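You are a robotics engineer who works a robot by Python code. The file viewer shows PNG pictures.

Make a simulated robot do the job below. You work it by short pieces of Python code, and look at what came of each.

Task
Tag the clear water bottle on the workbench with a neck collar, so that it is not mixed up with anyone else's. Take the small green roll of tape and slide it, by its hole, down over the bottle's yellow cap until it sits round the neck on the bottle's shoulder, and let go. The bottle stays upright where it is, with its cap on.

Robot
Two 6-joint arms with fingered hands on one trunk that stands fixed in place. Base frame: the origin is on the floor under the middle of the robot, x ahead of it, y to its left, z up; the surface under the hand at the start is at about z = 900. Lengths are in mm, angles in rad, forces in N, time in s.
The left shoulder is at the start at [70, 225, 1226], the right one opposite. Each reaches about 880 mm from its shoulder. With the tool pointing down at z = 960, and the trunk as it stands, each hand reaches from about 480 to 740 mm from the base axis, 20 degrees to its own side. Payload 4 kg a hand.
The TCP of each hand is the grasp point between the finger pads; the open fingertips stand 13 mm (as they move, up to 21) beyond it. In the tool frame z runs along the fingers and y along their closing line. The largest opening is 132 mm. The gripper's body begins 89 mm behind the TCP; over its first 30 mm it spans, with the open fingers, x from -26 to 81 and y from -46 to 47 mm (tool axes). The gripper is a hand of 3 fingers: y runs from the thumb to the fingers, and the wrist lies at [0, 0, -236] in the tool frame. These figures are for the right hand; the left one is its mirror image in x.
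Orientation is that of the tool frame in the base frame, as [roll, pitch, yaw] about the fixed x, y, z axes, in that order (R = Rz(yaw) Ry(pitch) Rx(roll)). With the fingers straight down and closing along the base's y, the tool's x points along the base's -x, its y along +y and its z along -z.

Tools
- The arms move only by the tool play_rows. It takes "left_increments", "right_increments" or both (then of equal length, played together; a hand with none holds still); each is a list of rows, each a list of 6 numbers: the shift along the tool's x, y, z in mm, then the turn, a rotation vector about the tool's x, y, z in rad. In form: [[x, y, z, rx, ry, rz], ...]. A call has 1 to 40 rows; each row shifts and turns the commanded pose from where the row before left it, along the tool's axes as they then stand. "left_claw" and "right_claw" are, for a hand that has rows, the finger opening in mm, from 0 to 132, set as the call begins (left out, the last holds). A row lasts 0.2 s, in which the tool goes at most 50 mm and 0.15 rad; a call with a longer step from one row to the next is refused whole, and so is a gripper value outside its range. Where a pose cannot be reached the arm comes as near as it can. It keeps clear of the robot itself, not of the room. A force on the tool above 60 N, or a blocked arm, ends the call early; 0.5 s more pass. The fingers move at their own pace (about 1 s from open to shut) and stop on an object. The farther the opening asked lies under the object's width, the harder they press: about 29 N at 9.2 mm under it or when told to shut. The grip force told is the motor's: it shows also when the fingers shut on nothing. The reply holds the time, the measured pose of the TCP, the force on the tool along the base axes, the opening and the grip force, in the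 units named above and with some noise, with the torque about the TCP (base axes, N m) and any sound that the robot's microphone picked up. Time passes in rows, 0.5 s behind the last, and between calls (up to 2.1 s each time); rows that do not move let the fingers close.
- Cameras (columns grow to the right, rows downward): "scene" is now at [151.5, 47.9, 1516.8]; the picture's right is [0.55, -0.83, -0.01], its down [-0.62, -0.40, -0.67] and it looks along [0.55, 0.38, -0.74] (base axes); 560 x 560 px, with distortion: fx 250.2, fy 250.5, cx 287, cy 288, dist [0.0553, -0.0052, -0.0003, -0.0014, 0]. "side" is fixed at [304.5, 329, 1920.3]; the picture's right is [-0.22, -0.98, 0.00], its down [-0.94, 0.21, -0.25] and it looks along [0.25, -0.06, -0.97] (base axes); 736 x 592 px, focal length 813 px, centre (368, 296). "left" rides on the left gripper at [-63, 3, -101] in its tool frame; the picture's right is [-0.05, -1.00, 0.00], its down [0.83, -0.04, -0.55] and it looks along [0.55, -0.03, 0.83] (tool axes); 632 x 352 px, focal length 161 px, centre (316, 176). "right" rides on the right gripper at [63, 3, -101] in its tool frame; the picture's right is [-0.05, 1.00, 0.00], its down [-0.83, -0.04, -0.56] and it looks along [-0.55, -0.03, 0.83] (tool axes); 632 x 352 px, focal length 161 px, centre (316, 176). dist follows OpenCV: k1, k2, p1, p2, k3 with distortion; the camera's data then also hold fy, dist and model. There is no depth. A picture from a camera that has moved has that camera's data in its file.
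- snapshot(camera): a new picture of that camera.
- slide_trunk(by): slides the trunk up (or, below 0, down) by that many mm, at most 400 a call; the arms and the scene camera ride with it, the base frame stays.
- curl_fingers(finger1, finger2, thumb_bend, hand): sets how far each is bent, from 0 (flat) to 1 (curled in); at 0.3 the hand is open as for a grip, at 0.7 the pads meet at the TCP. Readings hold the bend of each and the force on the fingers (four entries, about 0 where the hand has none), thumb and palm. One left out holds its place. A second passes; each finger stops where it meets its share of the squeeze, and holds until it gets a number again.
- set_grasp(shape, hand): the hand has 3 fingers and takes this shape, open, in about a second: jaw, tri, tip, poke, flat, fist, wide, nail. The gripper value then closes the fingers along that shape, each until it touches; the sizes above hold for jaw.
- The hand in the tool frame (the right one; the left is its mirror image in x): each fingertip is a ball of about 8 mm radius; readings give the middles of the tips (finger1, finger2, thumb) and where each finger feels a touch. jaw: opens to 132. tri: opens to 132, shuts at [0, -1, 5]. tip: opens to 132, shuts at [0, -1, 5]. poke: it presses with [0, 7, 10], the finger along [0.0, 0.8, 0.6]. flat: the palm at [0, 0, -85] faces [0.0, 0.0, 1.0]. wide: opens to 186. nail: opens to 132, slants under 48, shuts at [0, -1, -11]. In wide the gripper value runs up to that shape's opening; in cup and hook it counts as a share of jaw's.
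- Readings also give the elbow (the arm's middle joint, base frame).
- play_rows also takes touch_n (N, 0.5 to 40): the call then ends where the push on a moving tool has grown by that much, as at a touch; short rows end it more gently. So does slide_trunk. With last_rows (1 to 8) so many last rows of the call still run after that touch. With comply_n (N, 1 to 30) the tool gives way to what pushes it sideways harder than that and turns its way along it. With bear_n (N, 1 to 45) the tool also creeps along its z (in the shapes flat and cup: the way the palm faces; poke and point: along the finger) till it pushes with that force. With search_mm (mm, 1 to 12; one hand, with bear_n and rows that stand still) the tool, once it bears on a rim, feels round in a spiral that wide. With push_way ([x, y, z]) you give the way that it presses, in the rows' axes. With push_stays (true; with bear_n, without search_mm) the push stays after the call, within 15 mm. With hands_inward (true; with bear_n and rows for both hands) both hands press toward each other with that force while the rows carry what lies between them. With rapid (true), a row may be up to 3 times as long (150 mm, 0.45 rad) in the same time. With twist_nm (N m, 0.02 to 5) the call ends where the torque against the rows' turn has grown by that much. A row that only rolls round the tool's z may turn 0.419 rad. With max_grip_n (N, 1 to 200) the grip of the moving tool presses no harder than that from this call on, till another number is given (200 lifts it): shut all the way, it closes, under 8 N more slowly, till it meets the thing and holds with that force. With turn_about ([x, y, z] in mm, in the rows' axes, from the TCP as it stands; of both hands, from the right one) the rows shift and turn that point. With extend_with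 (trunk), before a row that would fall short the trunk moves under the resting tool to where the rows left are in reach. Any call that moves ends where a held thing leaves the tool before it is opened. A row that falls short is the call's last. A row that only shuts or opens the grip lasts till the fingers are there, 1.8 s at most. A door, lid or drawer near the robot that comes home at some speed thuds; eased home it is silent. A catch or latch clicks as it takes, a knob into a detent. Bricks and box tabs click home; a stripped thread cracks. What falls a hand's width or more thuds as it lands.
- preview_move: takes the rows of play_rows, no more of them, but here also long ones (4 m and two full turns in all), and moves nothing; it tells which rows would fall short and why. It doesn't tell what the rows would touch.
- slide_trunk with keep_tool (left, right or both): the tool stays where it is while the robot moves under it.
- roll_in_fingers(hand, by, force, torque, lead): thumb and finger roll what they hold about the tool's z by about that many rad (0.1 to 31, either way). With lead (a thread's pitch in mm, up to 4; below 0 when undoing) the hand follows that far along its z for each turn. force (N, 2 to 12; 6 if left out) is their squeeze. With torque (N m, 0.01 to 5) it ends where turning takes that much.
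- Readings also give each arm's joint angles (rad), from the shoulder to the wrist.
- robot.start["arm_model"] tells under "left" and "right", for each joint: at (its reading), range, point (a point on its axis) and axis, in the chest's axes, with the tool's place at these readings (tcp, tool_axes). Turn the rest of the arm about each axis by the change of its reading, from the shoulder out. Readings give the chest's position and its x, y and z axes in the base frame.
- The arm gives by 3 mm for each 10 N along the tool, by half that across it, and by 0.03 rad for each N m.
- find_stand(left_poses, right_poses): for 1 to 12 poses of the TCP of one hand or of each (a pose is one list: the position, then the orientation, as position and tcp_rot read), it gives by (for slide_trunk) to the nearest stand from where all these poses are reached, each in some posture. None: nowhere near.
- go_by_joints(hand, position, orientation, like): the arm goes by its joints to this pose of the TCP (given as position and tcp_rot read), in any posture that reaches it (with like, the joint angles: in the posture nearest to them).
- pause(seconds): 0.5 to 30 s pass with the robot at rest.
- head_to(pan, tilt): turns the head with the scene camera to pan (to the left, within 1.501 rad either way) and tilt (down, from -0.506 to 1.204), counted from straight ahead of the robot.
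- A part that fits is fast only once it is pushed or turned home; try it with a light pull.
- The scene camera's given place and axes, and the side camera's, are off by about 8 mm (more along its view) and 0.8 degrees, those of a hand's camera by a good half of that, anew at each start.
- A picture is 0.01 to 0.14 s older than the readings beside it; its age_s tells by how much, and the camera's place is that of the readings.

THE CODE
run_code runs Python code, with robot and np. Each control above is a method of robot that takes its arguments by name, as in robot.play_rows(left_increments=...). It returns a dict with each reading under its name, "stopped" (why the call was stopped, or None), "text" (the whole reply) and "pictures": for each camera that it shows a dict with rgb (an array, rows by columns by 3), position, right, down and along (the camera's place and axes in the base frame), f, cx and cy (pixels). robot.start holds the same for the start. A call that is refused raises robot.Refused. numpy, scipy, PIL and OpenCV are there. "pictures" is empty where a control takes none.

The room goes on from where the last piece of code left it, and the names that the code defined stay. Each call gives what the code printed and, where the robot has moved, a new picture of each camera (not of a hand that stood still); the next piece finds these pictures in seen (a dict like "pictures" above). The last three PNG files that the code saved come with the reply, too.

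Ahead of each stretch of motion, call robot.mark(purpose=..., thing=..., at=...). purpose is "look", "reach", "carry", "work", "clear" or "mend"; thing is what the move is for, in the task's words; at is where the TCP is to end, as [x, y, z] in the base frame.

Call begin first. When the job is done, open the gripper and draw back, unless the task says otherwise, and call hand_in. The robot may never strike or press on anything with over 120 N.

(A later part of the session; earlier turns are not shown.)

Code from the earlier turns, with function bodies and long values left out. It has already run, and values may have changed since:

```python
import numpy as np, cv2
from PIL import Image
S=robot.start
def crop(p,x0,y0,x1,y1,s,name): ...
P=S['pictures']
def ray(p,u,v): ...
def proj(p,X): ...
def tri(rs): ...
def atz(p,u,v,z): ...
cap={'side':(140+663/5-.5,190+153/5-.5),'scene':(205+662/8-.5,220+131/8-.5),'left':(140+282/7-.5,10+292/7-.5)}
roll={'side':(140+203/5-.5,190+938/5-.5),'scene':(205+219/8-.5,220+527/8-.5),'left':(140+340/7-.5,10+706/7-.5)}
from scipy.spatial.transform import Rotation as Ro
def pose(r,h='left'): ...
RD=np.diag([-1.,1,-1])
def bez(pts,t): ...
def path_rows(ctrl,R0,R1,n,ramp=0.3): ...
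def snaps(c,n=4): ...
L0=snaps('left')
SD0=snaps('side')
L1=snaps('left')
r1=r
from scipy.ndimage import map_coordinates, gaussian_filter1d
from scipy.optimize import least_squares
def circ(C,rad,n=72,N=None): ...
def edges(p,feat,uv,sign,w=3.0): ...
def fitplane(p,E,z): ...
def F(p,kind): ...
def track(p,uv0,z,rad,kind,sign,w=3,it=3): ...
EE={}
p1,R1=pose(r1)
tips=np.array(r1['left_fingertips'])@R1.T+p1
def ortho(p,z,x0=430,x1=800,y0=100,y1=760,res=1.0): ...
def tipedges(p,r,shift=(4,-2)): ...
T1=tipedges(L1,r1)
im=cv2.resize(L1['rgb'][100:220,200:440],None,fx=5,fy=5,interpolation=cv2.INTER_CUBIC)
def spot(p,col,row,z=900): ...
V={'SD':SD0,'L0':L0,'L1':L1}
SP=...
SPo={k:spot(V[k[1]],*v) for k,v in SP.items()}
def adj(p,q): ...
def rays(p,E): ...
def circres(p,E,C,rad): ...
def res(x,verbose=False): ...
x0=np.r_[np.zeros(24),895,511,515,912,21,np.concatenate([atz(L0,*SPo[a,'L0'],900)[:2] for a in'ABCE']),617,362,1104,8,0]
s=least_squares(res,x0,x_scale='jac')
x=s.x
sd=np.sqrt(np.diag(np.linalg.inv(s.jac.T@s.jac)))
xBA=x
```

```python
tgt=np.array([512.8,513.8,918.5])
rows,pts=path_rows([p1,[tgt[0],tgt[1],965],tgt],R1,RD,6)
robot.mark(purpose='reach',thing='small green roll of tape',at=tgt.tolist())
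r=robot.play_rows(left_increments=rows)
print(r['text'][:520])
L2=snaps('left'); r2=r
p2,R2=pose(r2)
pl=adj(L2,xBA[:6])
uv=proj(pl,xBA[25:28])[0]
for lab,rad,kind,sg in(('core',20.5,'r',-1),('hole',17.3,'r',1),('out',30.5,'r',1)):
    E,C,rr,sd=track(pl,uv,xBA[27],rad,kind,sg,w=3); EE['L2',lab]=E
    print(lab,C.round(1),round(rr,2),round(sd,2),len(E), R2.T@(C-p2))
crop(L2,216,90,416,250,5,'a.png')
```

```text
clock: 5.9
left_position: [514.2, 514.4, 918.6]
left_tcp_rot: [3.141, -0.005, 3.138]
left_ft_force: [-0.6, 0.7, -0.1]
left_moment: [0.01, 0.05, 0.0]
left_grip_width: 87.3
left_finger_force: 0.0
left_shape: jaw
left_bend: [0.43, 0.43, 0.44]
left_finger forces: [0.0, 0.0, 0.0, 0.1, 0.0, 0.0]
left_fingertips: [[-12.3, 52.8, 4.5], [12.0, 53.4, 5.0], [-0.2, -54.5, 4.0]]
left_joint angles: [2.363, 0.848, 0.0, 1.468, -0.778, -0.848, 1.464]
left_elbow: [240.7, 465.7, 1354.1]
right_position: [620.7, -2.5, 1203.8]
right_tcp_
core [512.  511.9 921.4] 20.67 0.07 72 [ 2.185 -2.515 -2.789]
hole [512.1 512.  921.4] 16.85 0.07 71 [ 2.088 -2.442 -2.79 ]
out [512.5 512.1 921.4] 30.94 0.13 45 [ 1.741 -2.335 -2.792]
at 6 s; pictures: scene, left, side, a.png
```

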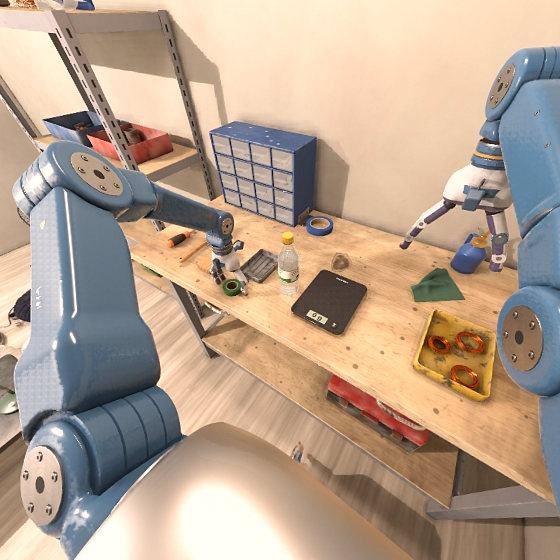

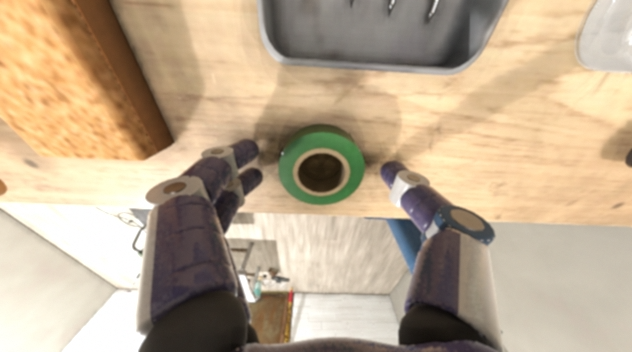

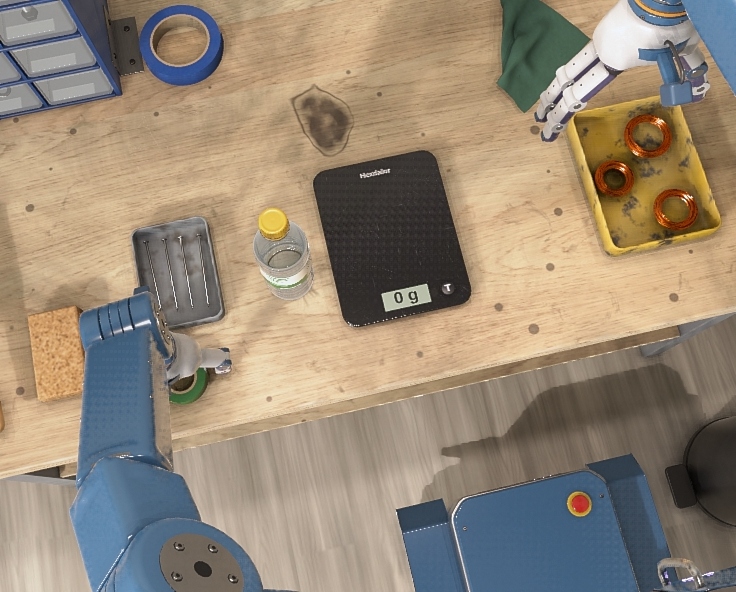

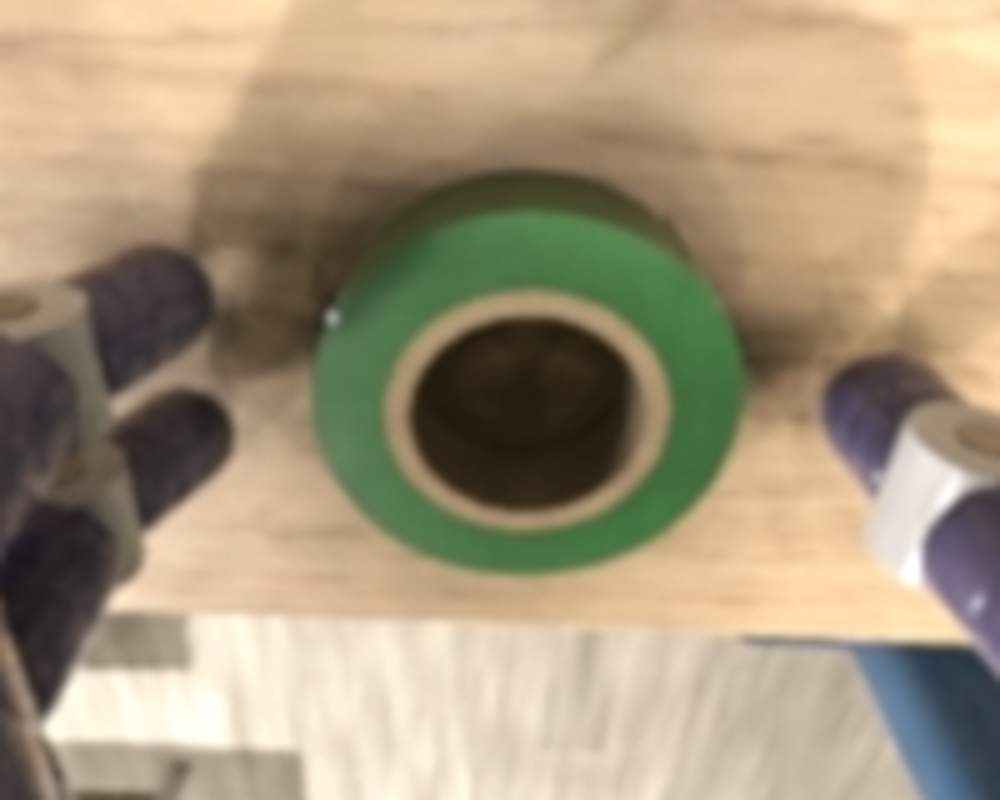

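```python
robot.mark(purpose='reach',thing='small green roll of tape',at=[512.4,512.8,918.5])
r=robot.play_rows(left_increments=[[1.8,-1.5,0,0,0,0]]+[[0]*6]*3,left_claw=40,max_grip_n=12)
print(r['text'][:620])
L3=snaps('left'); r3=r
p3,R3=pose(r3)
pl=adj(L3,xBA[:6])
uv=proj(pl,xBA[25:28])[0]
for lab,rad,kind,sg in(('core',20.5,'r',-1),('hole',17.3,'r',1),('out',30.5,'r',1)):
    E,C,rr,sd=track(pl,uv,xBA[27],rad,kind,sg,w=4); EE['L3',lab]=E
    print(lab,C.round(1),round(rr,2),round(sd,2),len(E), R3.T@(C-p3))
crop(L3,216,90,416,250,5,'a.png')
```

```text
clock: 7.2
left_position: [513.5, 513.7, 919.7]
left_tcp_rot: [3.141, -0.005, 3.138]
left_ft_force: [0.4, 0.3, 0.5]
left_mean force: [0.11, -0.17, 0.3]
left_moment: [0.01, 0.02, 0.02]
left_grip_width: 53.6
left_finger_force: 11.8
left_shape: jaw
left_bend: [0.55, 0.55, 0.52]
left_finger forces: [4.1, 4.3, 0.0, 0.1, 8.3, 0.0]
left_fingertips: [[-12.0, 32.3, 5.4], [12.2, 33.2, 4.8], [-0.2, -38.2, 4.1]]
left_touch: [[-8.9, 26.5, 4.9], [10.9, 26.7, 5.1], [1.1, -32.3, 3.6]]
left_joint angles: [2.37, 0.855, 0.0, 1.478, -0.791, -0.848, 1.475]
left_elbow: [238.1, 466.9, 1353.8]
right_position: [620.7, -2.4, 1203.9]
right
core [511.6 509.9 921.4] 20.57 0.07 72 [ 1.917 -3.821 -1.692]
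hole [511.7 509.9 921.4] 16.79 0.12 72 [ 1.794 -3.802 -1.692]
out [512.1 510.7 921.4] 30.84 0.58 42 [ 1.441 -2.954 -1.693]
at 7 s; pictures: scene, left, side, a.png
```

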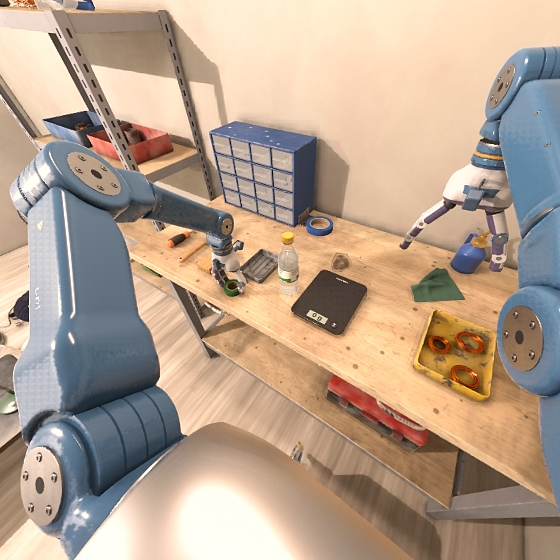

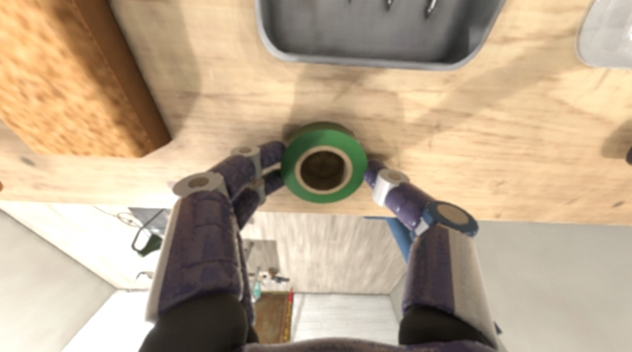

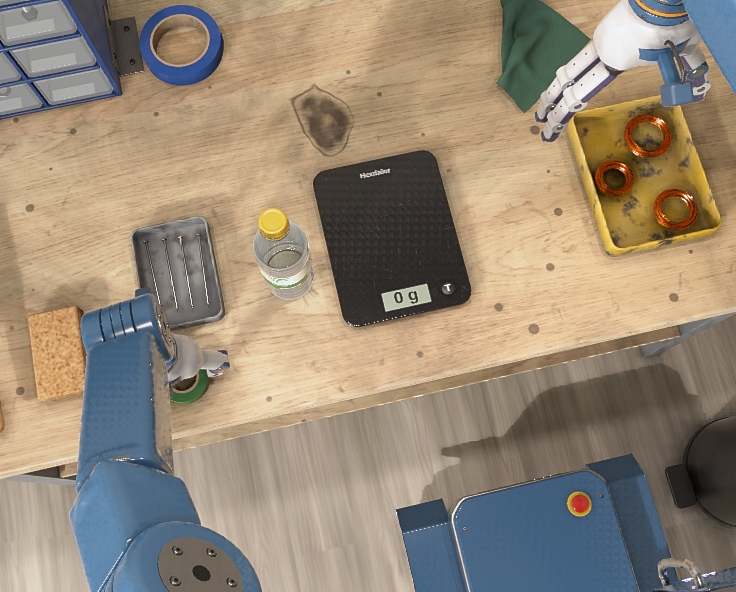

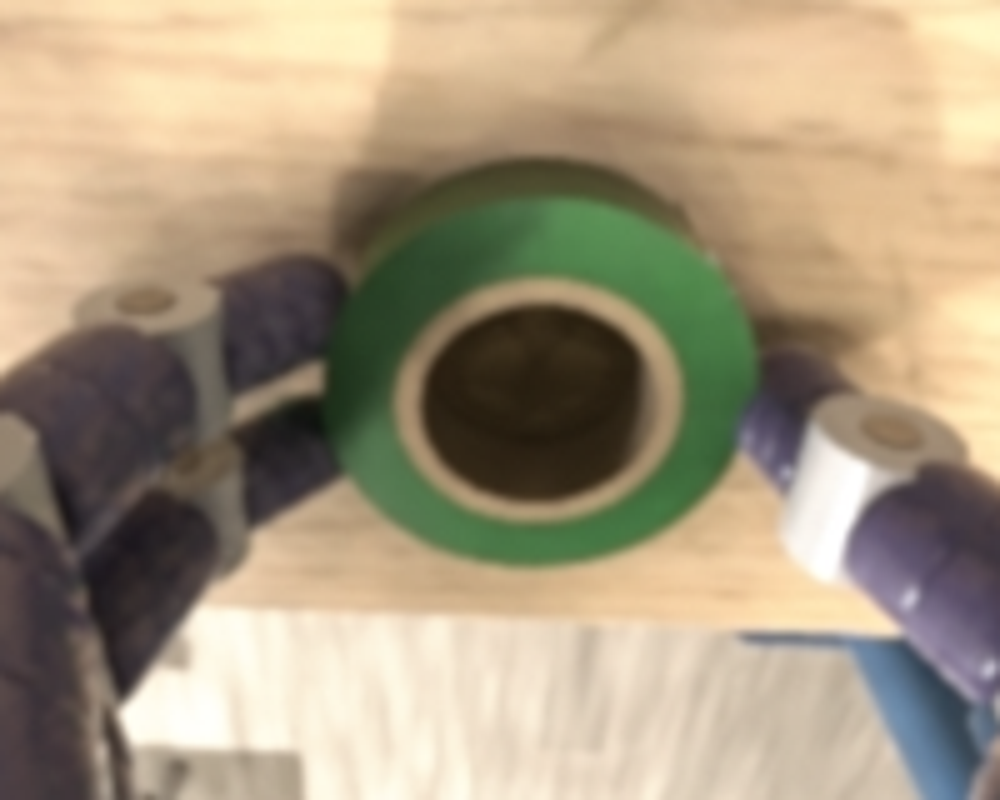

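```python
tgt=np.array([572,385,1170.])
rows,pts=path_rows([p3,[513,513,1180],[530,460,1175],tgt],R3,RD,15)
print(np.c_[pts,np.linalg.norm(pts[:,:2]-[614,355],axis=1)].round(0))
robot.mark(purpose='carry',thing='small green roll of tape',at=tgt.tolist())
r=robot.play_rows(left_increments=rows)
print(r['text'][:620])
L4=snaps('left'); r4=r
p4,R4=pose(r4)
pl=adj(L4,xBA[:6])
print(proj(pl,xBA[37:40]))
crop(L4,236,30,436,220,5,'a.png')
```

```text
[[ 514.  514.  920.  188.]
 [ 513.  514.  923.  188.]
 [ 513.  514.  934.  188.]
 [ 514.  513.  952.  188.]
 [ 514.  513.  977.  187.]
 [ 514.  511. 1010.  185.]
 [ 515.  508. 1042.  182.]
 [ 517.  503. 1074.  177.]
 [ 520.  496. 1105.  169.]
 [ 524.  483. 1135.  157.]
 [ 533.  463. 1158.  135.]
 [ 545.  436. 1170.  106.]
 [ 557.  413. 1171.   82.]
 [ 565.  398. 1171.   65.]
 [ 570.  388. 1170.   55.]
 [ 572.  385. 1170.   52.]]
clock: 10.7
left_position: [570.4, 384.3, 1168.6]
left_tcp_rot: [3.14, -0.003, -3.14]
left_ft_force: [0.1, 0.4, -0.4]
left_moment: [0.0, 0.02, 0.01]
left_grip_width: 53.8
left_finger_force: 12.0
left_shape: jaw
left_bend: [0.56, 0.55, 0.52]
left_finger forces: [5.8, 6.1, 0.0, 0.1, 11.7, 0.1]
left_fingertips: [[-11.6, 32.3, 5.0], [12.6, 32.3, 4.7], [0.0, -38.8, 4.3]]
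left_touch: [[-8.6, 26.7, 5.2], [11.3, 26.4, 4.9], [1.5, -32.1, 4.4]]
left_joint angles: [2.667, 0.386, 0.0, 1.361, -0.36, -1.274, 1.492]
left_elbow: [234.7, 347.8, 1476.5]
right_position: [620.9, -2.2, 1203.9]
right_tcp_rot: [-3.089, -0.124, 3.109]
r
[[355.262  97.184]]
at 11 s; pictures: scene, left, side, a.png
```

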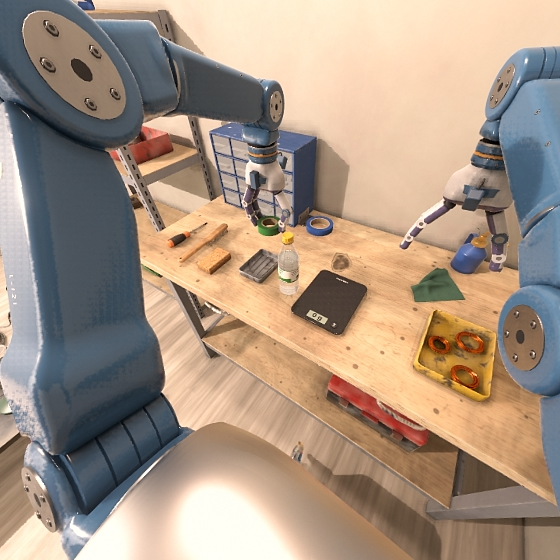

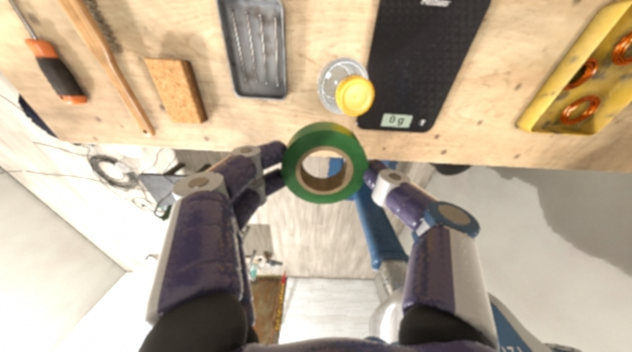

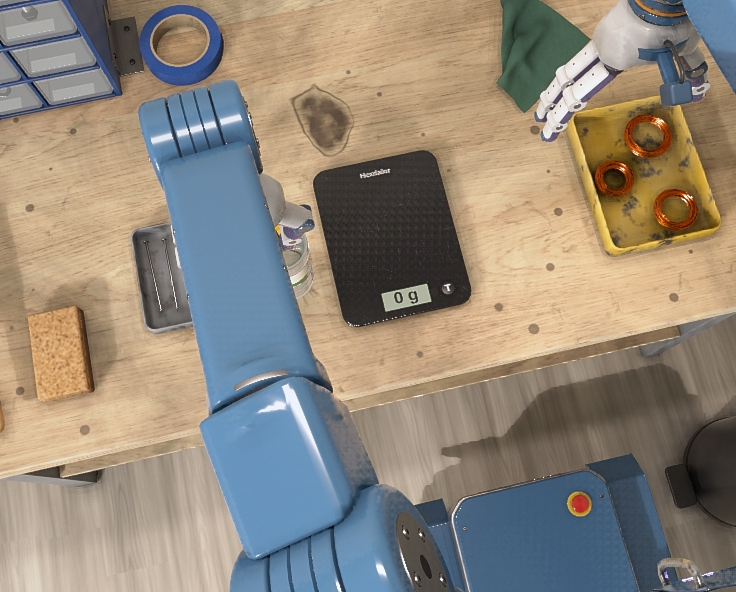

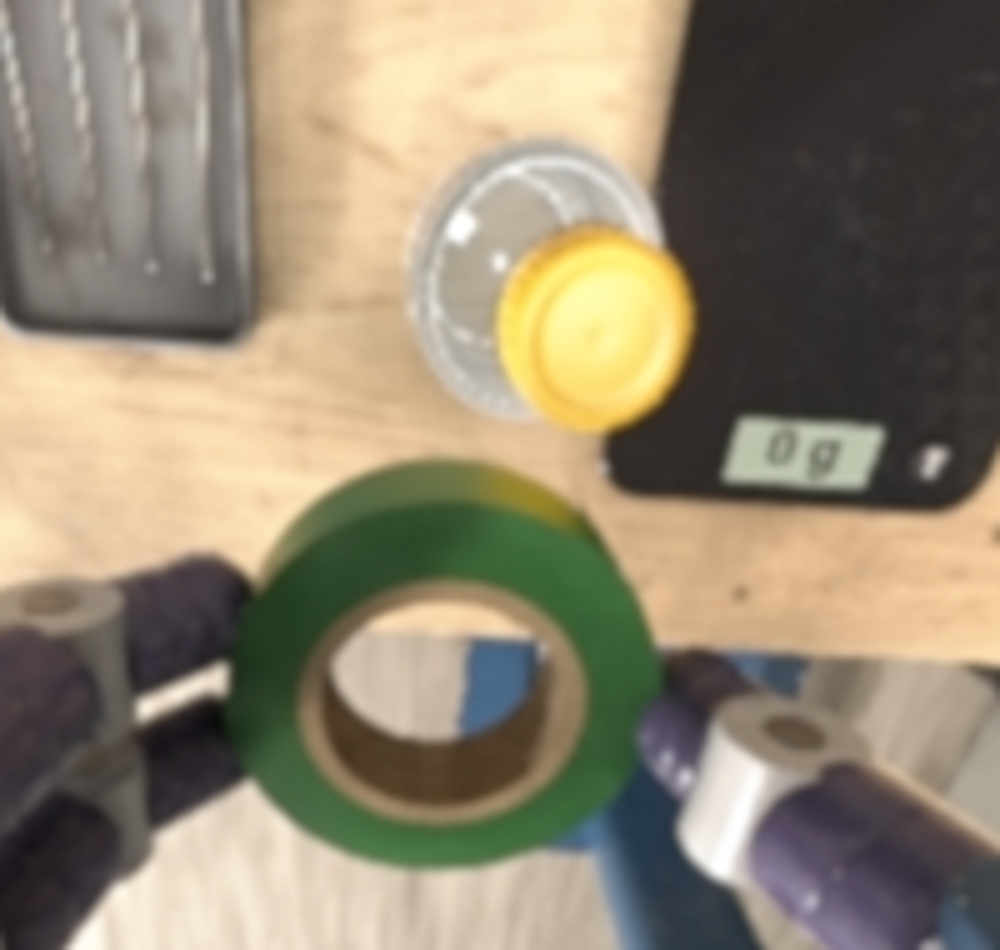

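```python
def yel(p):
    a=p['rgb'].astype(float);return a
# cap silhouette: hull of two circles
def hull(p,C,rad,h,n=180):
    uv=np.vstack([proj(p,circ(C-[0,0,1.0],rad,n)),proj(p,circ(C-[0,0,h],rad,n))]).astype(np.float32)
    return cv2.convexHull(uv)[:,0].astype(float)
def resample(H,n):
    H=np.vstack([H,H[:1]]);s=np.r_[0,np.cumsum(np.linalg.norm(np.diff(H,axis=0),axis=1))]
    t=np.linspace(0,s[-1],n,endpoint=False);return np.stack([np.interp(t,s,H[:,k]) for k in(0,1)],1)
def sdist(H,E):
    A=H;B=np.roll(H,-1,0);t=B-A;L=np.linalg.norm(t,axis=1);m=L>1e-6;A=A[m];t=t[m]/L[m,None]
    nn=np.stack([t[:,1],-t[:,0]],1)
    if np.mean(np.sum(nn*(A-A.mean(0)),1))<0: nn=-nn
    return np.max(np.einsum('ijk,jk->ij',E[:,None]-A[None],nn),1)
def coloredge(p,uv,w=2.5):
    # half-way point between the inner and the outer colour
    t=np.roll(uv,-1,0)-np.roll(uv,1,0);nn=np.stack([t[:,1],-t[:,0]],1);nn/=np.linalg.norm(nn,axis=1)[:,None]
    if np.mean(np.sum(nn*(uv-uv.mean(0)),1))<0: nn=-nn
    a=p['rgb'].astype(float);f=(a[...,0]+a[...,1])/2-a[...,2]
    return edges(p,f,uv,-1,w)
V={'SD':SD0,'L0':L0,'L1':L1,'L2':L2,'L4':L4}
ims=[]
for c,q in(('SD',xBA[6:12]),('L0',xBA[:6]),('L4',xBA[:6])):
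    pl=adj(V[c],q);uv=resample(hull(pl,xBA[37:40],15.5,19),60)
    E,st=coloredge(pl,uv);E=E[st>0.3*np.median(st)];EE[c,'cap']=E
    c0=(uv.mean(0)-30).astype(int)
    im=cv2.resize(V[c]['rgb'][c0[1]:c0[1]+60,c0[0]:c0[0]+60],None,fx=8,fy=8,interpolation=cv2.INTER_CUBIC)
    for u,v in E: cv2.circle(im,(int((u-c0[0]+.5)*8),int((v-c0[1]+.5)*8)),1,(0,0,255),-1)
    for u,v in uv: cv2.circle(im,(int((u-c0[0]+.5)*8),int((v-c0[1]+.5)*8)),1,(255,0,0),-1)
    ims.append(im)
Image.fromarray(np.hstack(ims)).save('a.png')
SC4=snaps('scene');crop(SC4,250,205,320,305,9,'b.png')
Image.fromarray(np.vstack([ortho(adj(V[c],q),902.6) for c,q in(('SD',xBA[6:12]),('L4',xBA[:6]))])).resize((990,1110)).save('c.png')
```

```text
at 11 s; pictures: a.png, b.png, c.png
```

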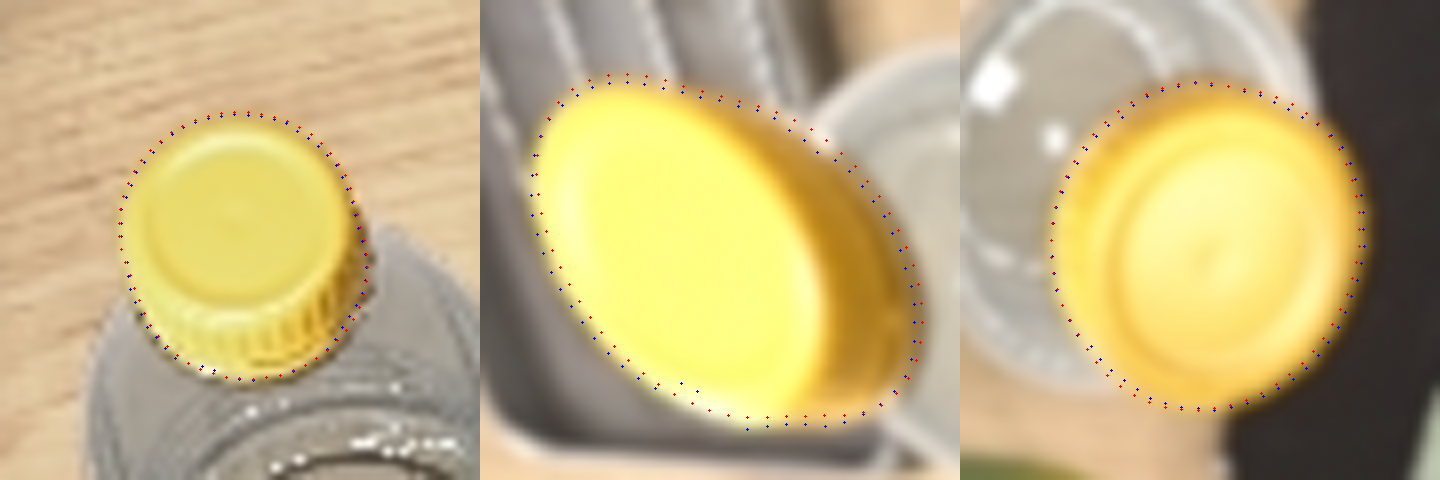

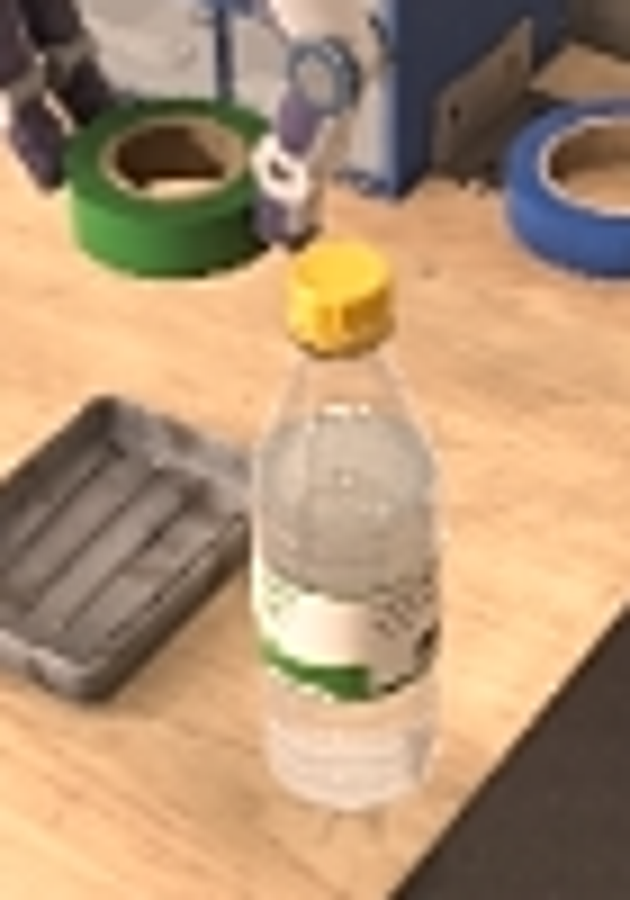

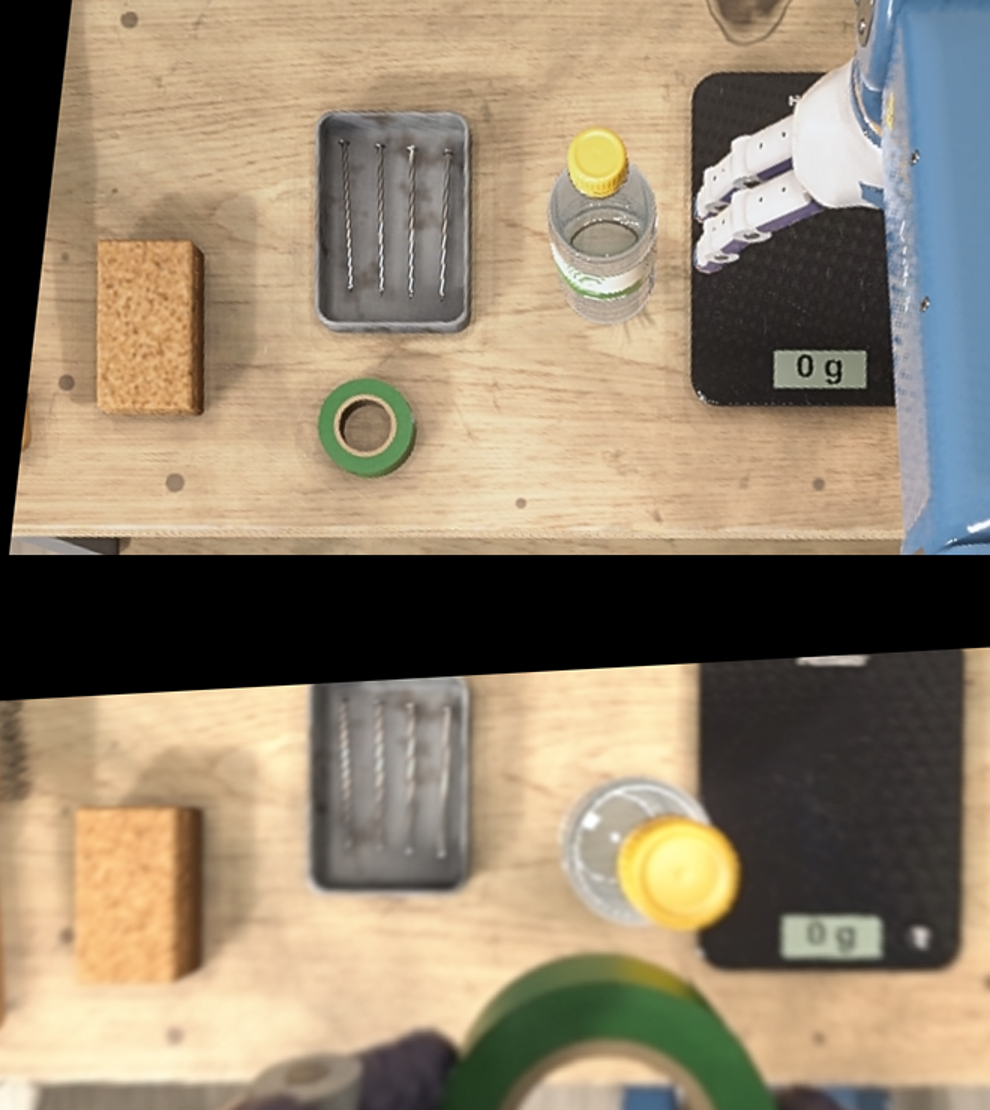

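```python
for k,v in {('A','L4'):(175,1035-555),('C','L4'):(819,1038-555)}.items():
    SPo[k]=spot(adj(L4,xBA[:6]),*v,z=902.6)
SPo['C','L2']=np.nan; del SPo['C','L2']
T4=tipedges(L2,r2)
def res2(x,verbose=False):
    ql,qs=x[:6],x[6:12];nz=x[12:36].reshape(4,6);zt=x[36];C=x[37:40];rc=x[40];sp=dict(zip('ABCE',x[41:49].reshape(4,2)));cp=x[49:52];rt=x[52];bl=x[53];cr,ch=x[54:56];rh=x[56]
    W={'SD':adj(SD0,qs)}
    for c,n in zip(('L0','L1','L2','L4'),nz): W[c]=adj(adj(V[c],n),ql)
    o=[ql/np.r_[[3]*3,[.006]*3],qs/np.r_[5,5,9,[.009]*3],(nz/np.r_[[.3]*3,[.002]*3]).ravel(),[(rt-8)/.3,bl/.5,(ch-19)/3]]
    for (a,c),uv in SPo.items(): o.append((proj(W[c],np.r_[sp[a],zt])[0]-uv)/.3)
    for c in ('SD','L0','L1','L2'):
        b=bl*{'L0':2,'L1':1.1,'L2':.7,'SD':0}[c]
        o.append(circres(W[c],EE[c,'core'],C,rc+b)/1.0)
        if c!='L0': o.append(circres(W[c],EE[c,'hole'],C,rh-b)/1.0)
    for c in('SD','L0','L4'): o.append(sdist(hull(W[c],cp,cr,ch),EE[c,'cap'])/1.2)
    pl=adj(L1,ql)
    for tl,E in T1:
        d=rays(pl,E);t=R1@tl+p1-pl['position']
        o.append((np.linalg.norm(np.cross(d,t),axis=1)-rt)/1.5)
    if verbose: print([round(float(np.sqrt(np.mean(np.square(a)))),2) for a in o])
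    return np.concatenate(o)
x=xBA
x0=np.r_[x[:24],np.zeros(12),x[24:42],15.5,19,17]
s=least_squares(res2,x0,x_scale='jac',diff_step=None,jac=lambda x:np.stack([(res2(x+e*d)-res2(x-e*d))/2/d for e,d in zip(np.eye(len(x)),[1e-4 if (i<36 and i%6>2) else 2e-2 for i in range(len(x))])],1),max_nfev=15);x=s.x;res2(x,True)
sd=np.sqrt(np.diag(np.linalg.inv(s.jac.T@s.jac)))
print('ql',x[:6],sd[:6]);print('nz',x[12:36].reshape(4,6));print('zt',x[36],sd[36],'roll',x[37:41],sd[37:41],'cap',x[49:52],sd[49:52],x[52:])
xB2=x;QL=x[:6]
# ring in hand
def ringcircles(q):
    C=q[:3];N=Ro.from_rotvec([q[3],q[4],0]).as_matrix();h=q[5];ro=q[6];rc=x[40]+.7*x[53];rh=x[56]
    return {'core':(C,rc,N),'hole':(C,rh-.7*x[53],N),'out':(C,ro,N),'holeb':(C-N[:,2]*h,rh,N),'outb':(C-N[:,2]*h,ro,N)}
def cres(p,E,C,rad,N):
    d=rays(p,E);n=N[:,2];t=((C-p['position'])@n)/(d@n);X=p['position']+d*t[:,None]
    return np.linalg.norm(X-C,axis=1)-rad
pl=adj(L4,QL)
q=np.r_[p4+R4@[1.5,-3.8,-2],0,0,19,30.7]
sel={'core':('r',-1,None),'hole':('r',1,(110,250)),'out':('g',-1,(-50,50)),'holeb':('lum',-1,(120,240)),'outb':('b',1,(-20,55)),'out2':('r',1,(135,225))}
ang=np.arange(72)*5
for it in range(3):
    cs=ringcircles(q);cs['out2']=cs['out'];ob={}
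    for k,(kind,sg,rg) in sel.items():
        if k=='out': kind,sg='r',1
        E,st=edges(pl,F(pl,kind),proj(pl,circ(cs[k][0],cs[k][1],72,cs[k][2])),sg,2.5 if it==0 else 1.5)
        m=st>1
        if rg: m&=((ang-rg[0])%360<=(rg[1]-rg[0]))
        ob[k]=E[m]
    def f(q):
        cs=ringcircles(q);cs['out2']=cs['out']
        return np.concatenate([cres(pl,ob[k],*cs[k]) for k in ob]+[[(q[5]-19)*.3]])
    ss=least_squares(f,q,loss='soft_l1',f_scale=.2);q=ss.x
print(q,np.std(f(q)),'tool',R4.T@(q[:3]-p4))
qr4=q
im=cv2.resize(L4['rgb'][110:215,270:380],None,fx=9,fy=9,interpolation=cv2.INTER_CUBIC)
for k,E in ob.items():
    for u,v in E: cv2.circle(im,(int((u-270+.5)*9),int((v-110+.5)*9)),2,(0,0,255),-1)
for k,c in ringcircles(q).items():
    for u,v in proj(pl,circ(c[0],c[1],120,c[2])): cv2.circle(im,(int((u-270+.5)*9),int((v-110+.5)*9)),1,(255,0,0),-1)
Image.fromarray(im).save('a.png')
```

```text
[0.66, 0.62, 0.58, 0.56, 0.38, 0.1, 0.15, 0.97, 0.18, 0.04, 0.21, 0.26, 0.48, 0.17, 0.35, 0.17, 0.14, 0.25, 0.14, 0.17, 0.13, 0.1, 0.18, 0.47, 0.3, 0.15, 0.19, 0.11]
ql [-3.626  1.414 -0.579 -0.004  0.003  0.002] [0.393 0.484 0.992 0.003 0.002 0.002]
nz [[ 0.06  -0.111 -0.028  0.001  0.001 -0.   ]
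 [ 0.393  0.133 -0.034 -0.001  0.001  0.001]
 [-0.437 -0.151 -0.041  0.001 -0.002 -0.   ]
 [-0.017  0.132  0.112 -0.001  0.001 -0.   ]]
zt 903.879058883989 1.2320858749787515 roll [512.56  512.749 921.81   20.264] [0.624 0.4   1.076 0.125] cap [ 613.477  354.602 1119.648] [0.555 0.455 1.129] [ 7.961  0.476 15.378 18.545 17.108]
[ 571.609  380.481 1173.651    0.01    -0.013   17.534   30.642] 0.1447153490850856 tool [-1.188 -3.813 -5.06 ]
at 11 s; pictures: a.png
```

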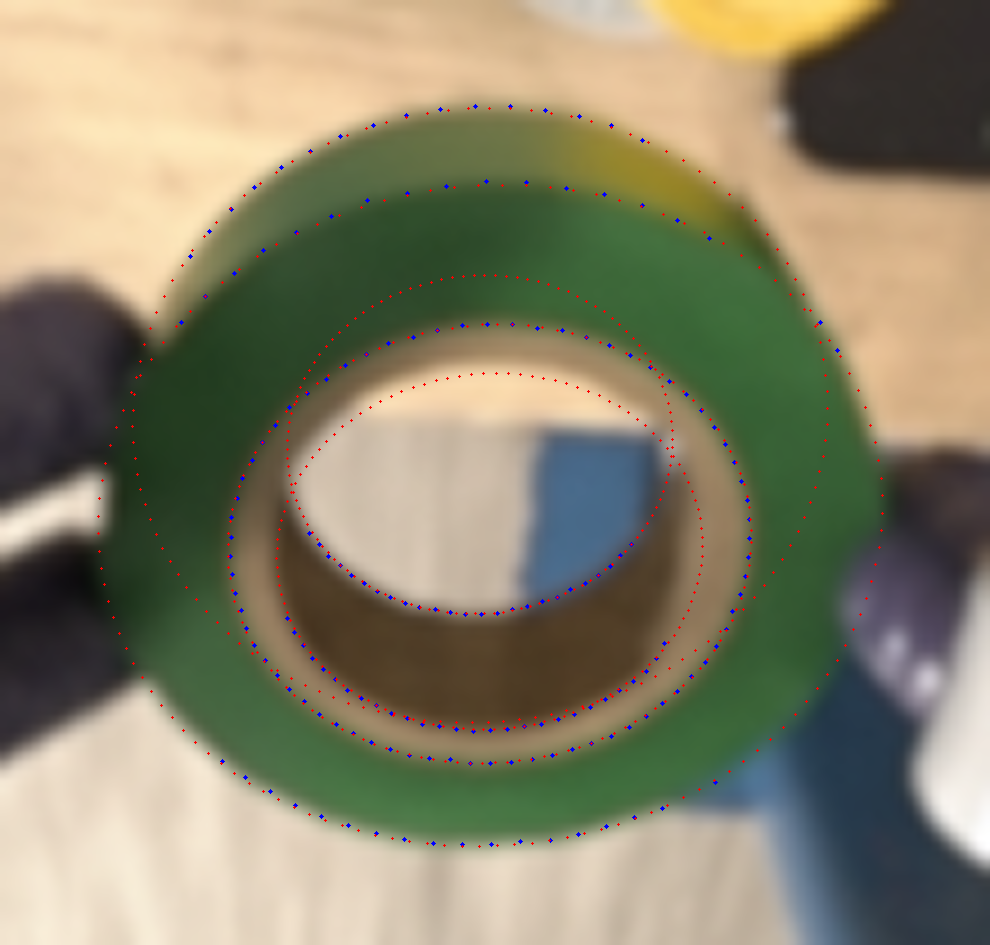

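```python
def camtool(p,r):
    pp,RR=pose(r);o=dict(p)
    o['position']=RR.T@(p['position']-pp)
    for k in('right','down','along'): o[k]=RR.T@p[k]
    return o
for p,r in((L1,r1),(L2,r2),(L3,r3),(L4,r4)):
    c=camtool(p,r);print(c['position'],c['along'])
CT=camtool(L4,r4)
def intool(p):
    o=dict(CT);o['rgb']=p['rgb'];return adj(o,QL)
def lin(p,k):
    a=(p['rgb'].astype(float)/255);return a[...,k]*255
for nm,p in(('L2',L2),('L3',L3),('L4',L4)):
    pl=intool(p)
    for ch in('r','rg'):
        a=p['rgb'].astype(float);ft=a[...,0] if ch=='r' else a[...,0]-a[...,1]
        C=np.array([1,-3.3,-3.]);rad=20.6
        for it in range(3):
            E,st=edges(pl,ft,proj(pl,circ(C,rad)),-1,2.5 if it==0 else 1.5);E=E[st>.3*np.median(st)]
            qq,sdv=fitplane(pl,E,-3);C=np.r_[qq[:2],-3];rad=qq[2]
        print(nm,ch,C,round(rad,2),round(sdv,2))
W2=adj(adj(L2,xB2[24:30]),QL);X=xB2[37:40]-W2['position'];pl=intool(L2)
print('L2 ring in tool',pl['position']+sum((X@W2[k])*pl[k] for k in('right','down','along')))
W4=adj(adj(L4,xB2[30:36]),QL);X=xB2[49:52]-W4['position']
print('cap in tool',pl['position']+sum((X@W4[k])*pl[k] for k in('right','down','along')),R4.T@(xB2[49:52]-p4))
```

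```text
[-63.694   3.085 -98.185] [ 0.556 -0.029  0.831]
[-62.6     1.485 -99.113] [ 0.555 -0.031  0.831]
[-60.607   1.577 -97.803] [ 0.553 -0.03   0.833]
[-63.602   1.457 -99.989] [ 0.555 -0.026  0.832]
L2 r [ 1.577 -1.987 -3.   ] 20.78 0.06
L2 rg [ 1.614 -2.02  -3.   ] 20.96 0.11
L3 r [-0.286 -3.473 -3.   ] 20.76 0.08
L3 rg [-0.227 -3.514 -3.   ] 20.94 0.13
L4 r [ 0.086 -4.001 -3.   ] 20.87 0.07
L4 rg [ 0.164 -4.068 -3.   ] 21.05 0.13
L2 ring in tool [ 0.795 -1.841 -4.134]
cap in tool [-43.452 -29.793  48.782] [-43.176 -29.844  48.775]
at 11 s; pictures: none, as the robot has not moved
```

```python
for i in range(6):
    q=robot.snapshot(camera='left');p=q['pictures']['left']
    print(q.get('clock'),q.get('left_position'),q.get('left_tcp_rot'),p['position'],p['along'],p['right'])
print(q['text'])
print(r4['left_position'],L4['position'])
print(camtool(P['left'],S)['position'],camtool(L0,S)['position'])
```

```text
None None None [ 634.3  385.7 1268.4] [-0.557 -0.026 -0.83 ] [ 0.053 -0.999 -0.005]
None None None [ 634.3  385.7 1268.4] [-0.557 -0.026 -0.83 ] [ 0.053 -0.999 -0.005]
None None None [ 634.3  385.7 1268.4] [-0.557 -0.026 -0.83 ] [ 0.053 -0.999 -0.005]
None None None [ 634.3  385.7 1268.4] [-0.557 -0.026 -0.83 ] [ 0.053 -0.999 -0.005]
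None None None [ 634.3  385.7 1268.4] [-0.557 -0.026 -0.83 ] [ 0.053 -0.999 -0.005]
None None None [ 634.3  385.7 1268.4] [-0.557 -0.026 -0.83 ] [ 0.053 -0.999 -0.005]
taken
[570.4, 384.3, 1168.6] [ 634.3  385.7 1268.4]
[ -61.997    4.397 -100.759] [ -61.997    4.397 -100.759]
at 11 s; pictures: none, as the robot has not moved
```

```python
d=np.array([-42.7,-26.0,31.3])
tgt=p4+R4@d
rows,pts=path_rows([p4,p4+R4@[d[0],d[1],6],tgt],R4,R4,6)
robot.mark(purpose='carry',thing='small green roll of tape',at=tgt.round(1).tolist())
r=robot.play_rows(left_increments=rows+[[0]*6])
print(r['text'][:620])
L5=snaps('left'); r5=r
p5,R5=pose(r5)
print(L5['position'],L5['position']-L4['position'],R4@d,L5['along'],L4['along'])
pl=adj(L5,QL)
im=cv2.resize(L5['rgb'][100:215,270:380],None,fx=9,fy=9,interpolation=cv2.INTER_CUBIC)
Image.fromarray(im).save('b.png')
for u,v in resample(hull(pl,xB2[49:52],15.38,18.5),100): cv2.circle(im,(int((u-270+.5)*9),int((v-100+.5)*9)),1,(255,0,0),-1)
for u,v in proj(pl,circ(xB2[49:52],11.3)): cv2.circle(im,(int((u-270+.5)*9),int((v-100+.5)*9)),1,(0,0,255),-1)
Image.fromarray(im).save('a.png')
SC5=snaps('scene');crop(SC5,255,205,325,305,9,'c.png')
```

```text
clock: 12.2
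left_position: [612.9, 357.4, 1137.0]
left_tcp_rot: [3.14, -0.005, -3.14]
left_ft_force: [-0.1, 0.1, 0.1]
left_moment: [0.03, 0.02, -0.02]
left_grip_width: 53.8
left_finger_force: 11.5
left_shape: jaw
left_bend: [0.56, 0.55, 0.52]
left_finger forces: [5.8, 6.2, 0.0, 0.0, 11.7, 0.0]
left_fingertips: [[-11.6, 32.3, 5.0], [12.6, 32.3, 4.7], [0.0, -38.8, 4.3]]
left_touch: [[-8.4, 27.3, 4.4], [11.9, 26.9, 5.0], [0.3, -32.1, 3.0]]
left_joint angles: [2.503, 0.291, 0.0, 1.23, -0.248, -1.246, 1.473]
left_elbow: [277.0, 318.4, 1454.9]
right_position: [620.9, -2.2, 1203.9]
right_tcp_rot: [-3.089, -0.124, 3.109]
[ 676.7  359.  1236.5] [ 42.4 -26.7 -31.9] [ 42.647 -25.882 -31.469] [-0.557 -0.026 -0.83 ] [-0.557 -0.026 -0.83 ]
at 12 s; pictures: scene, left, side, b.png, a.png, c.png
```

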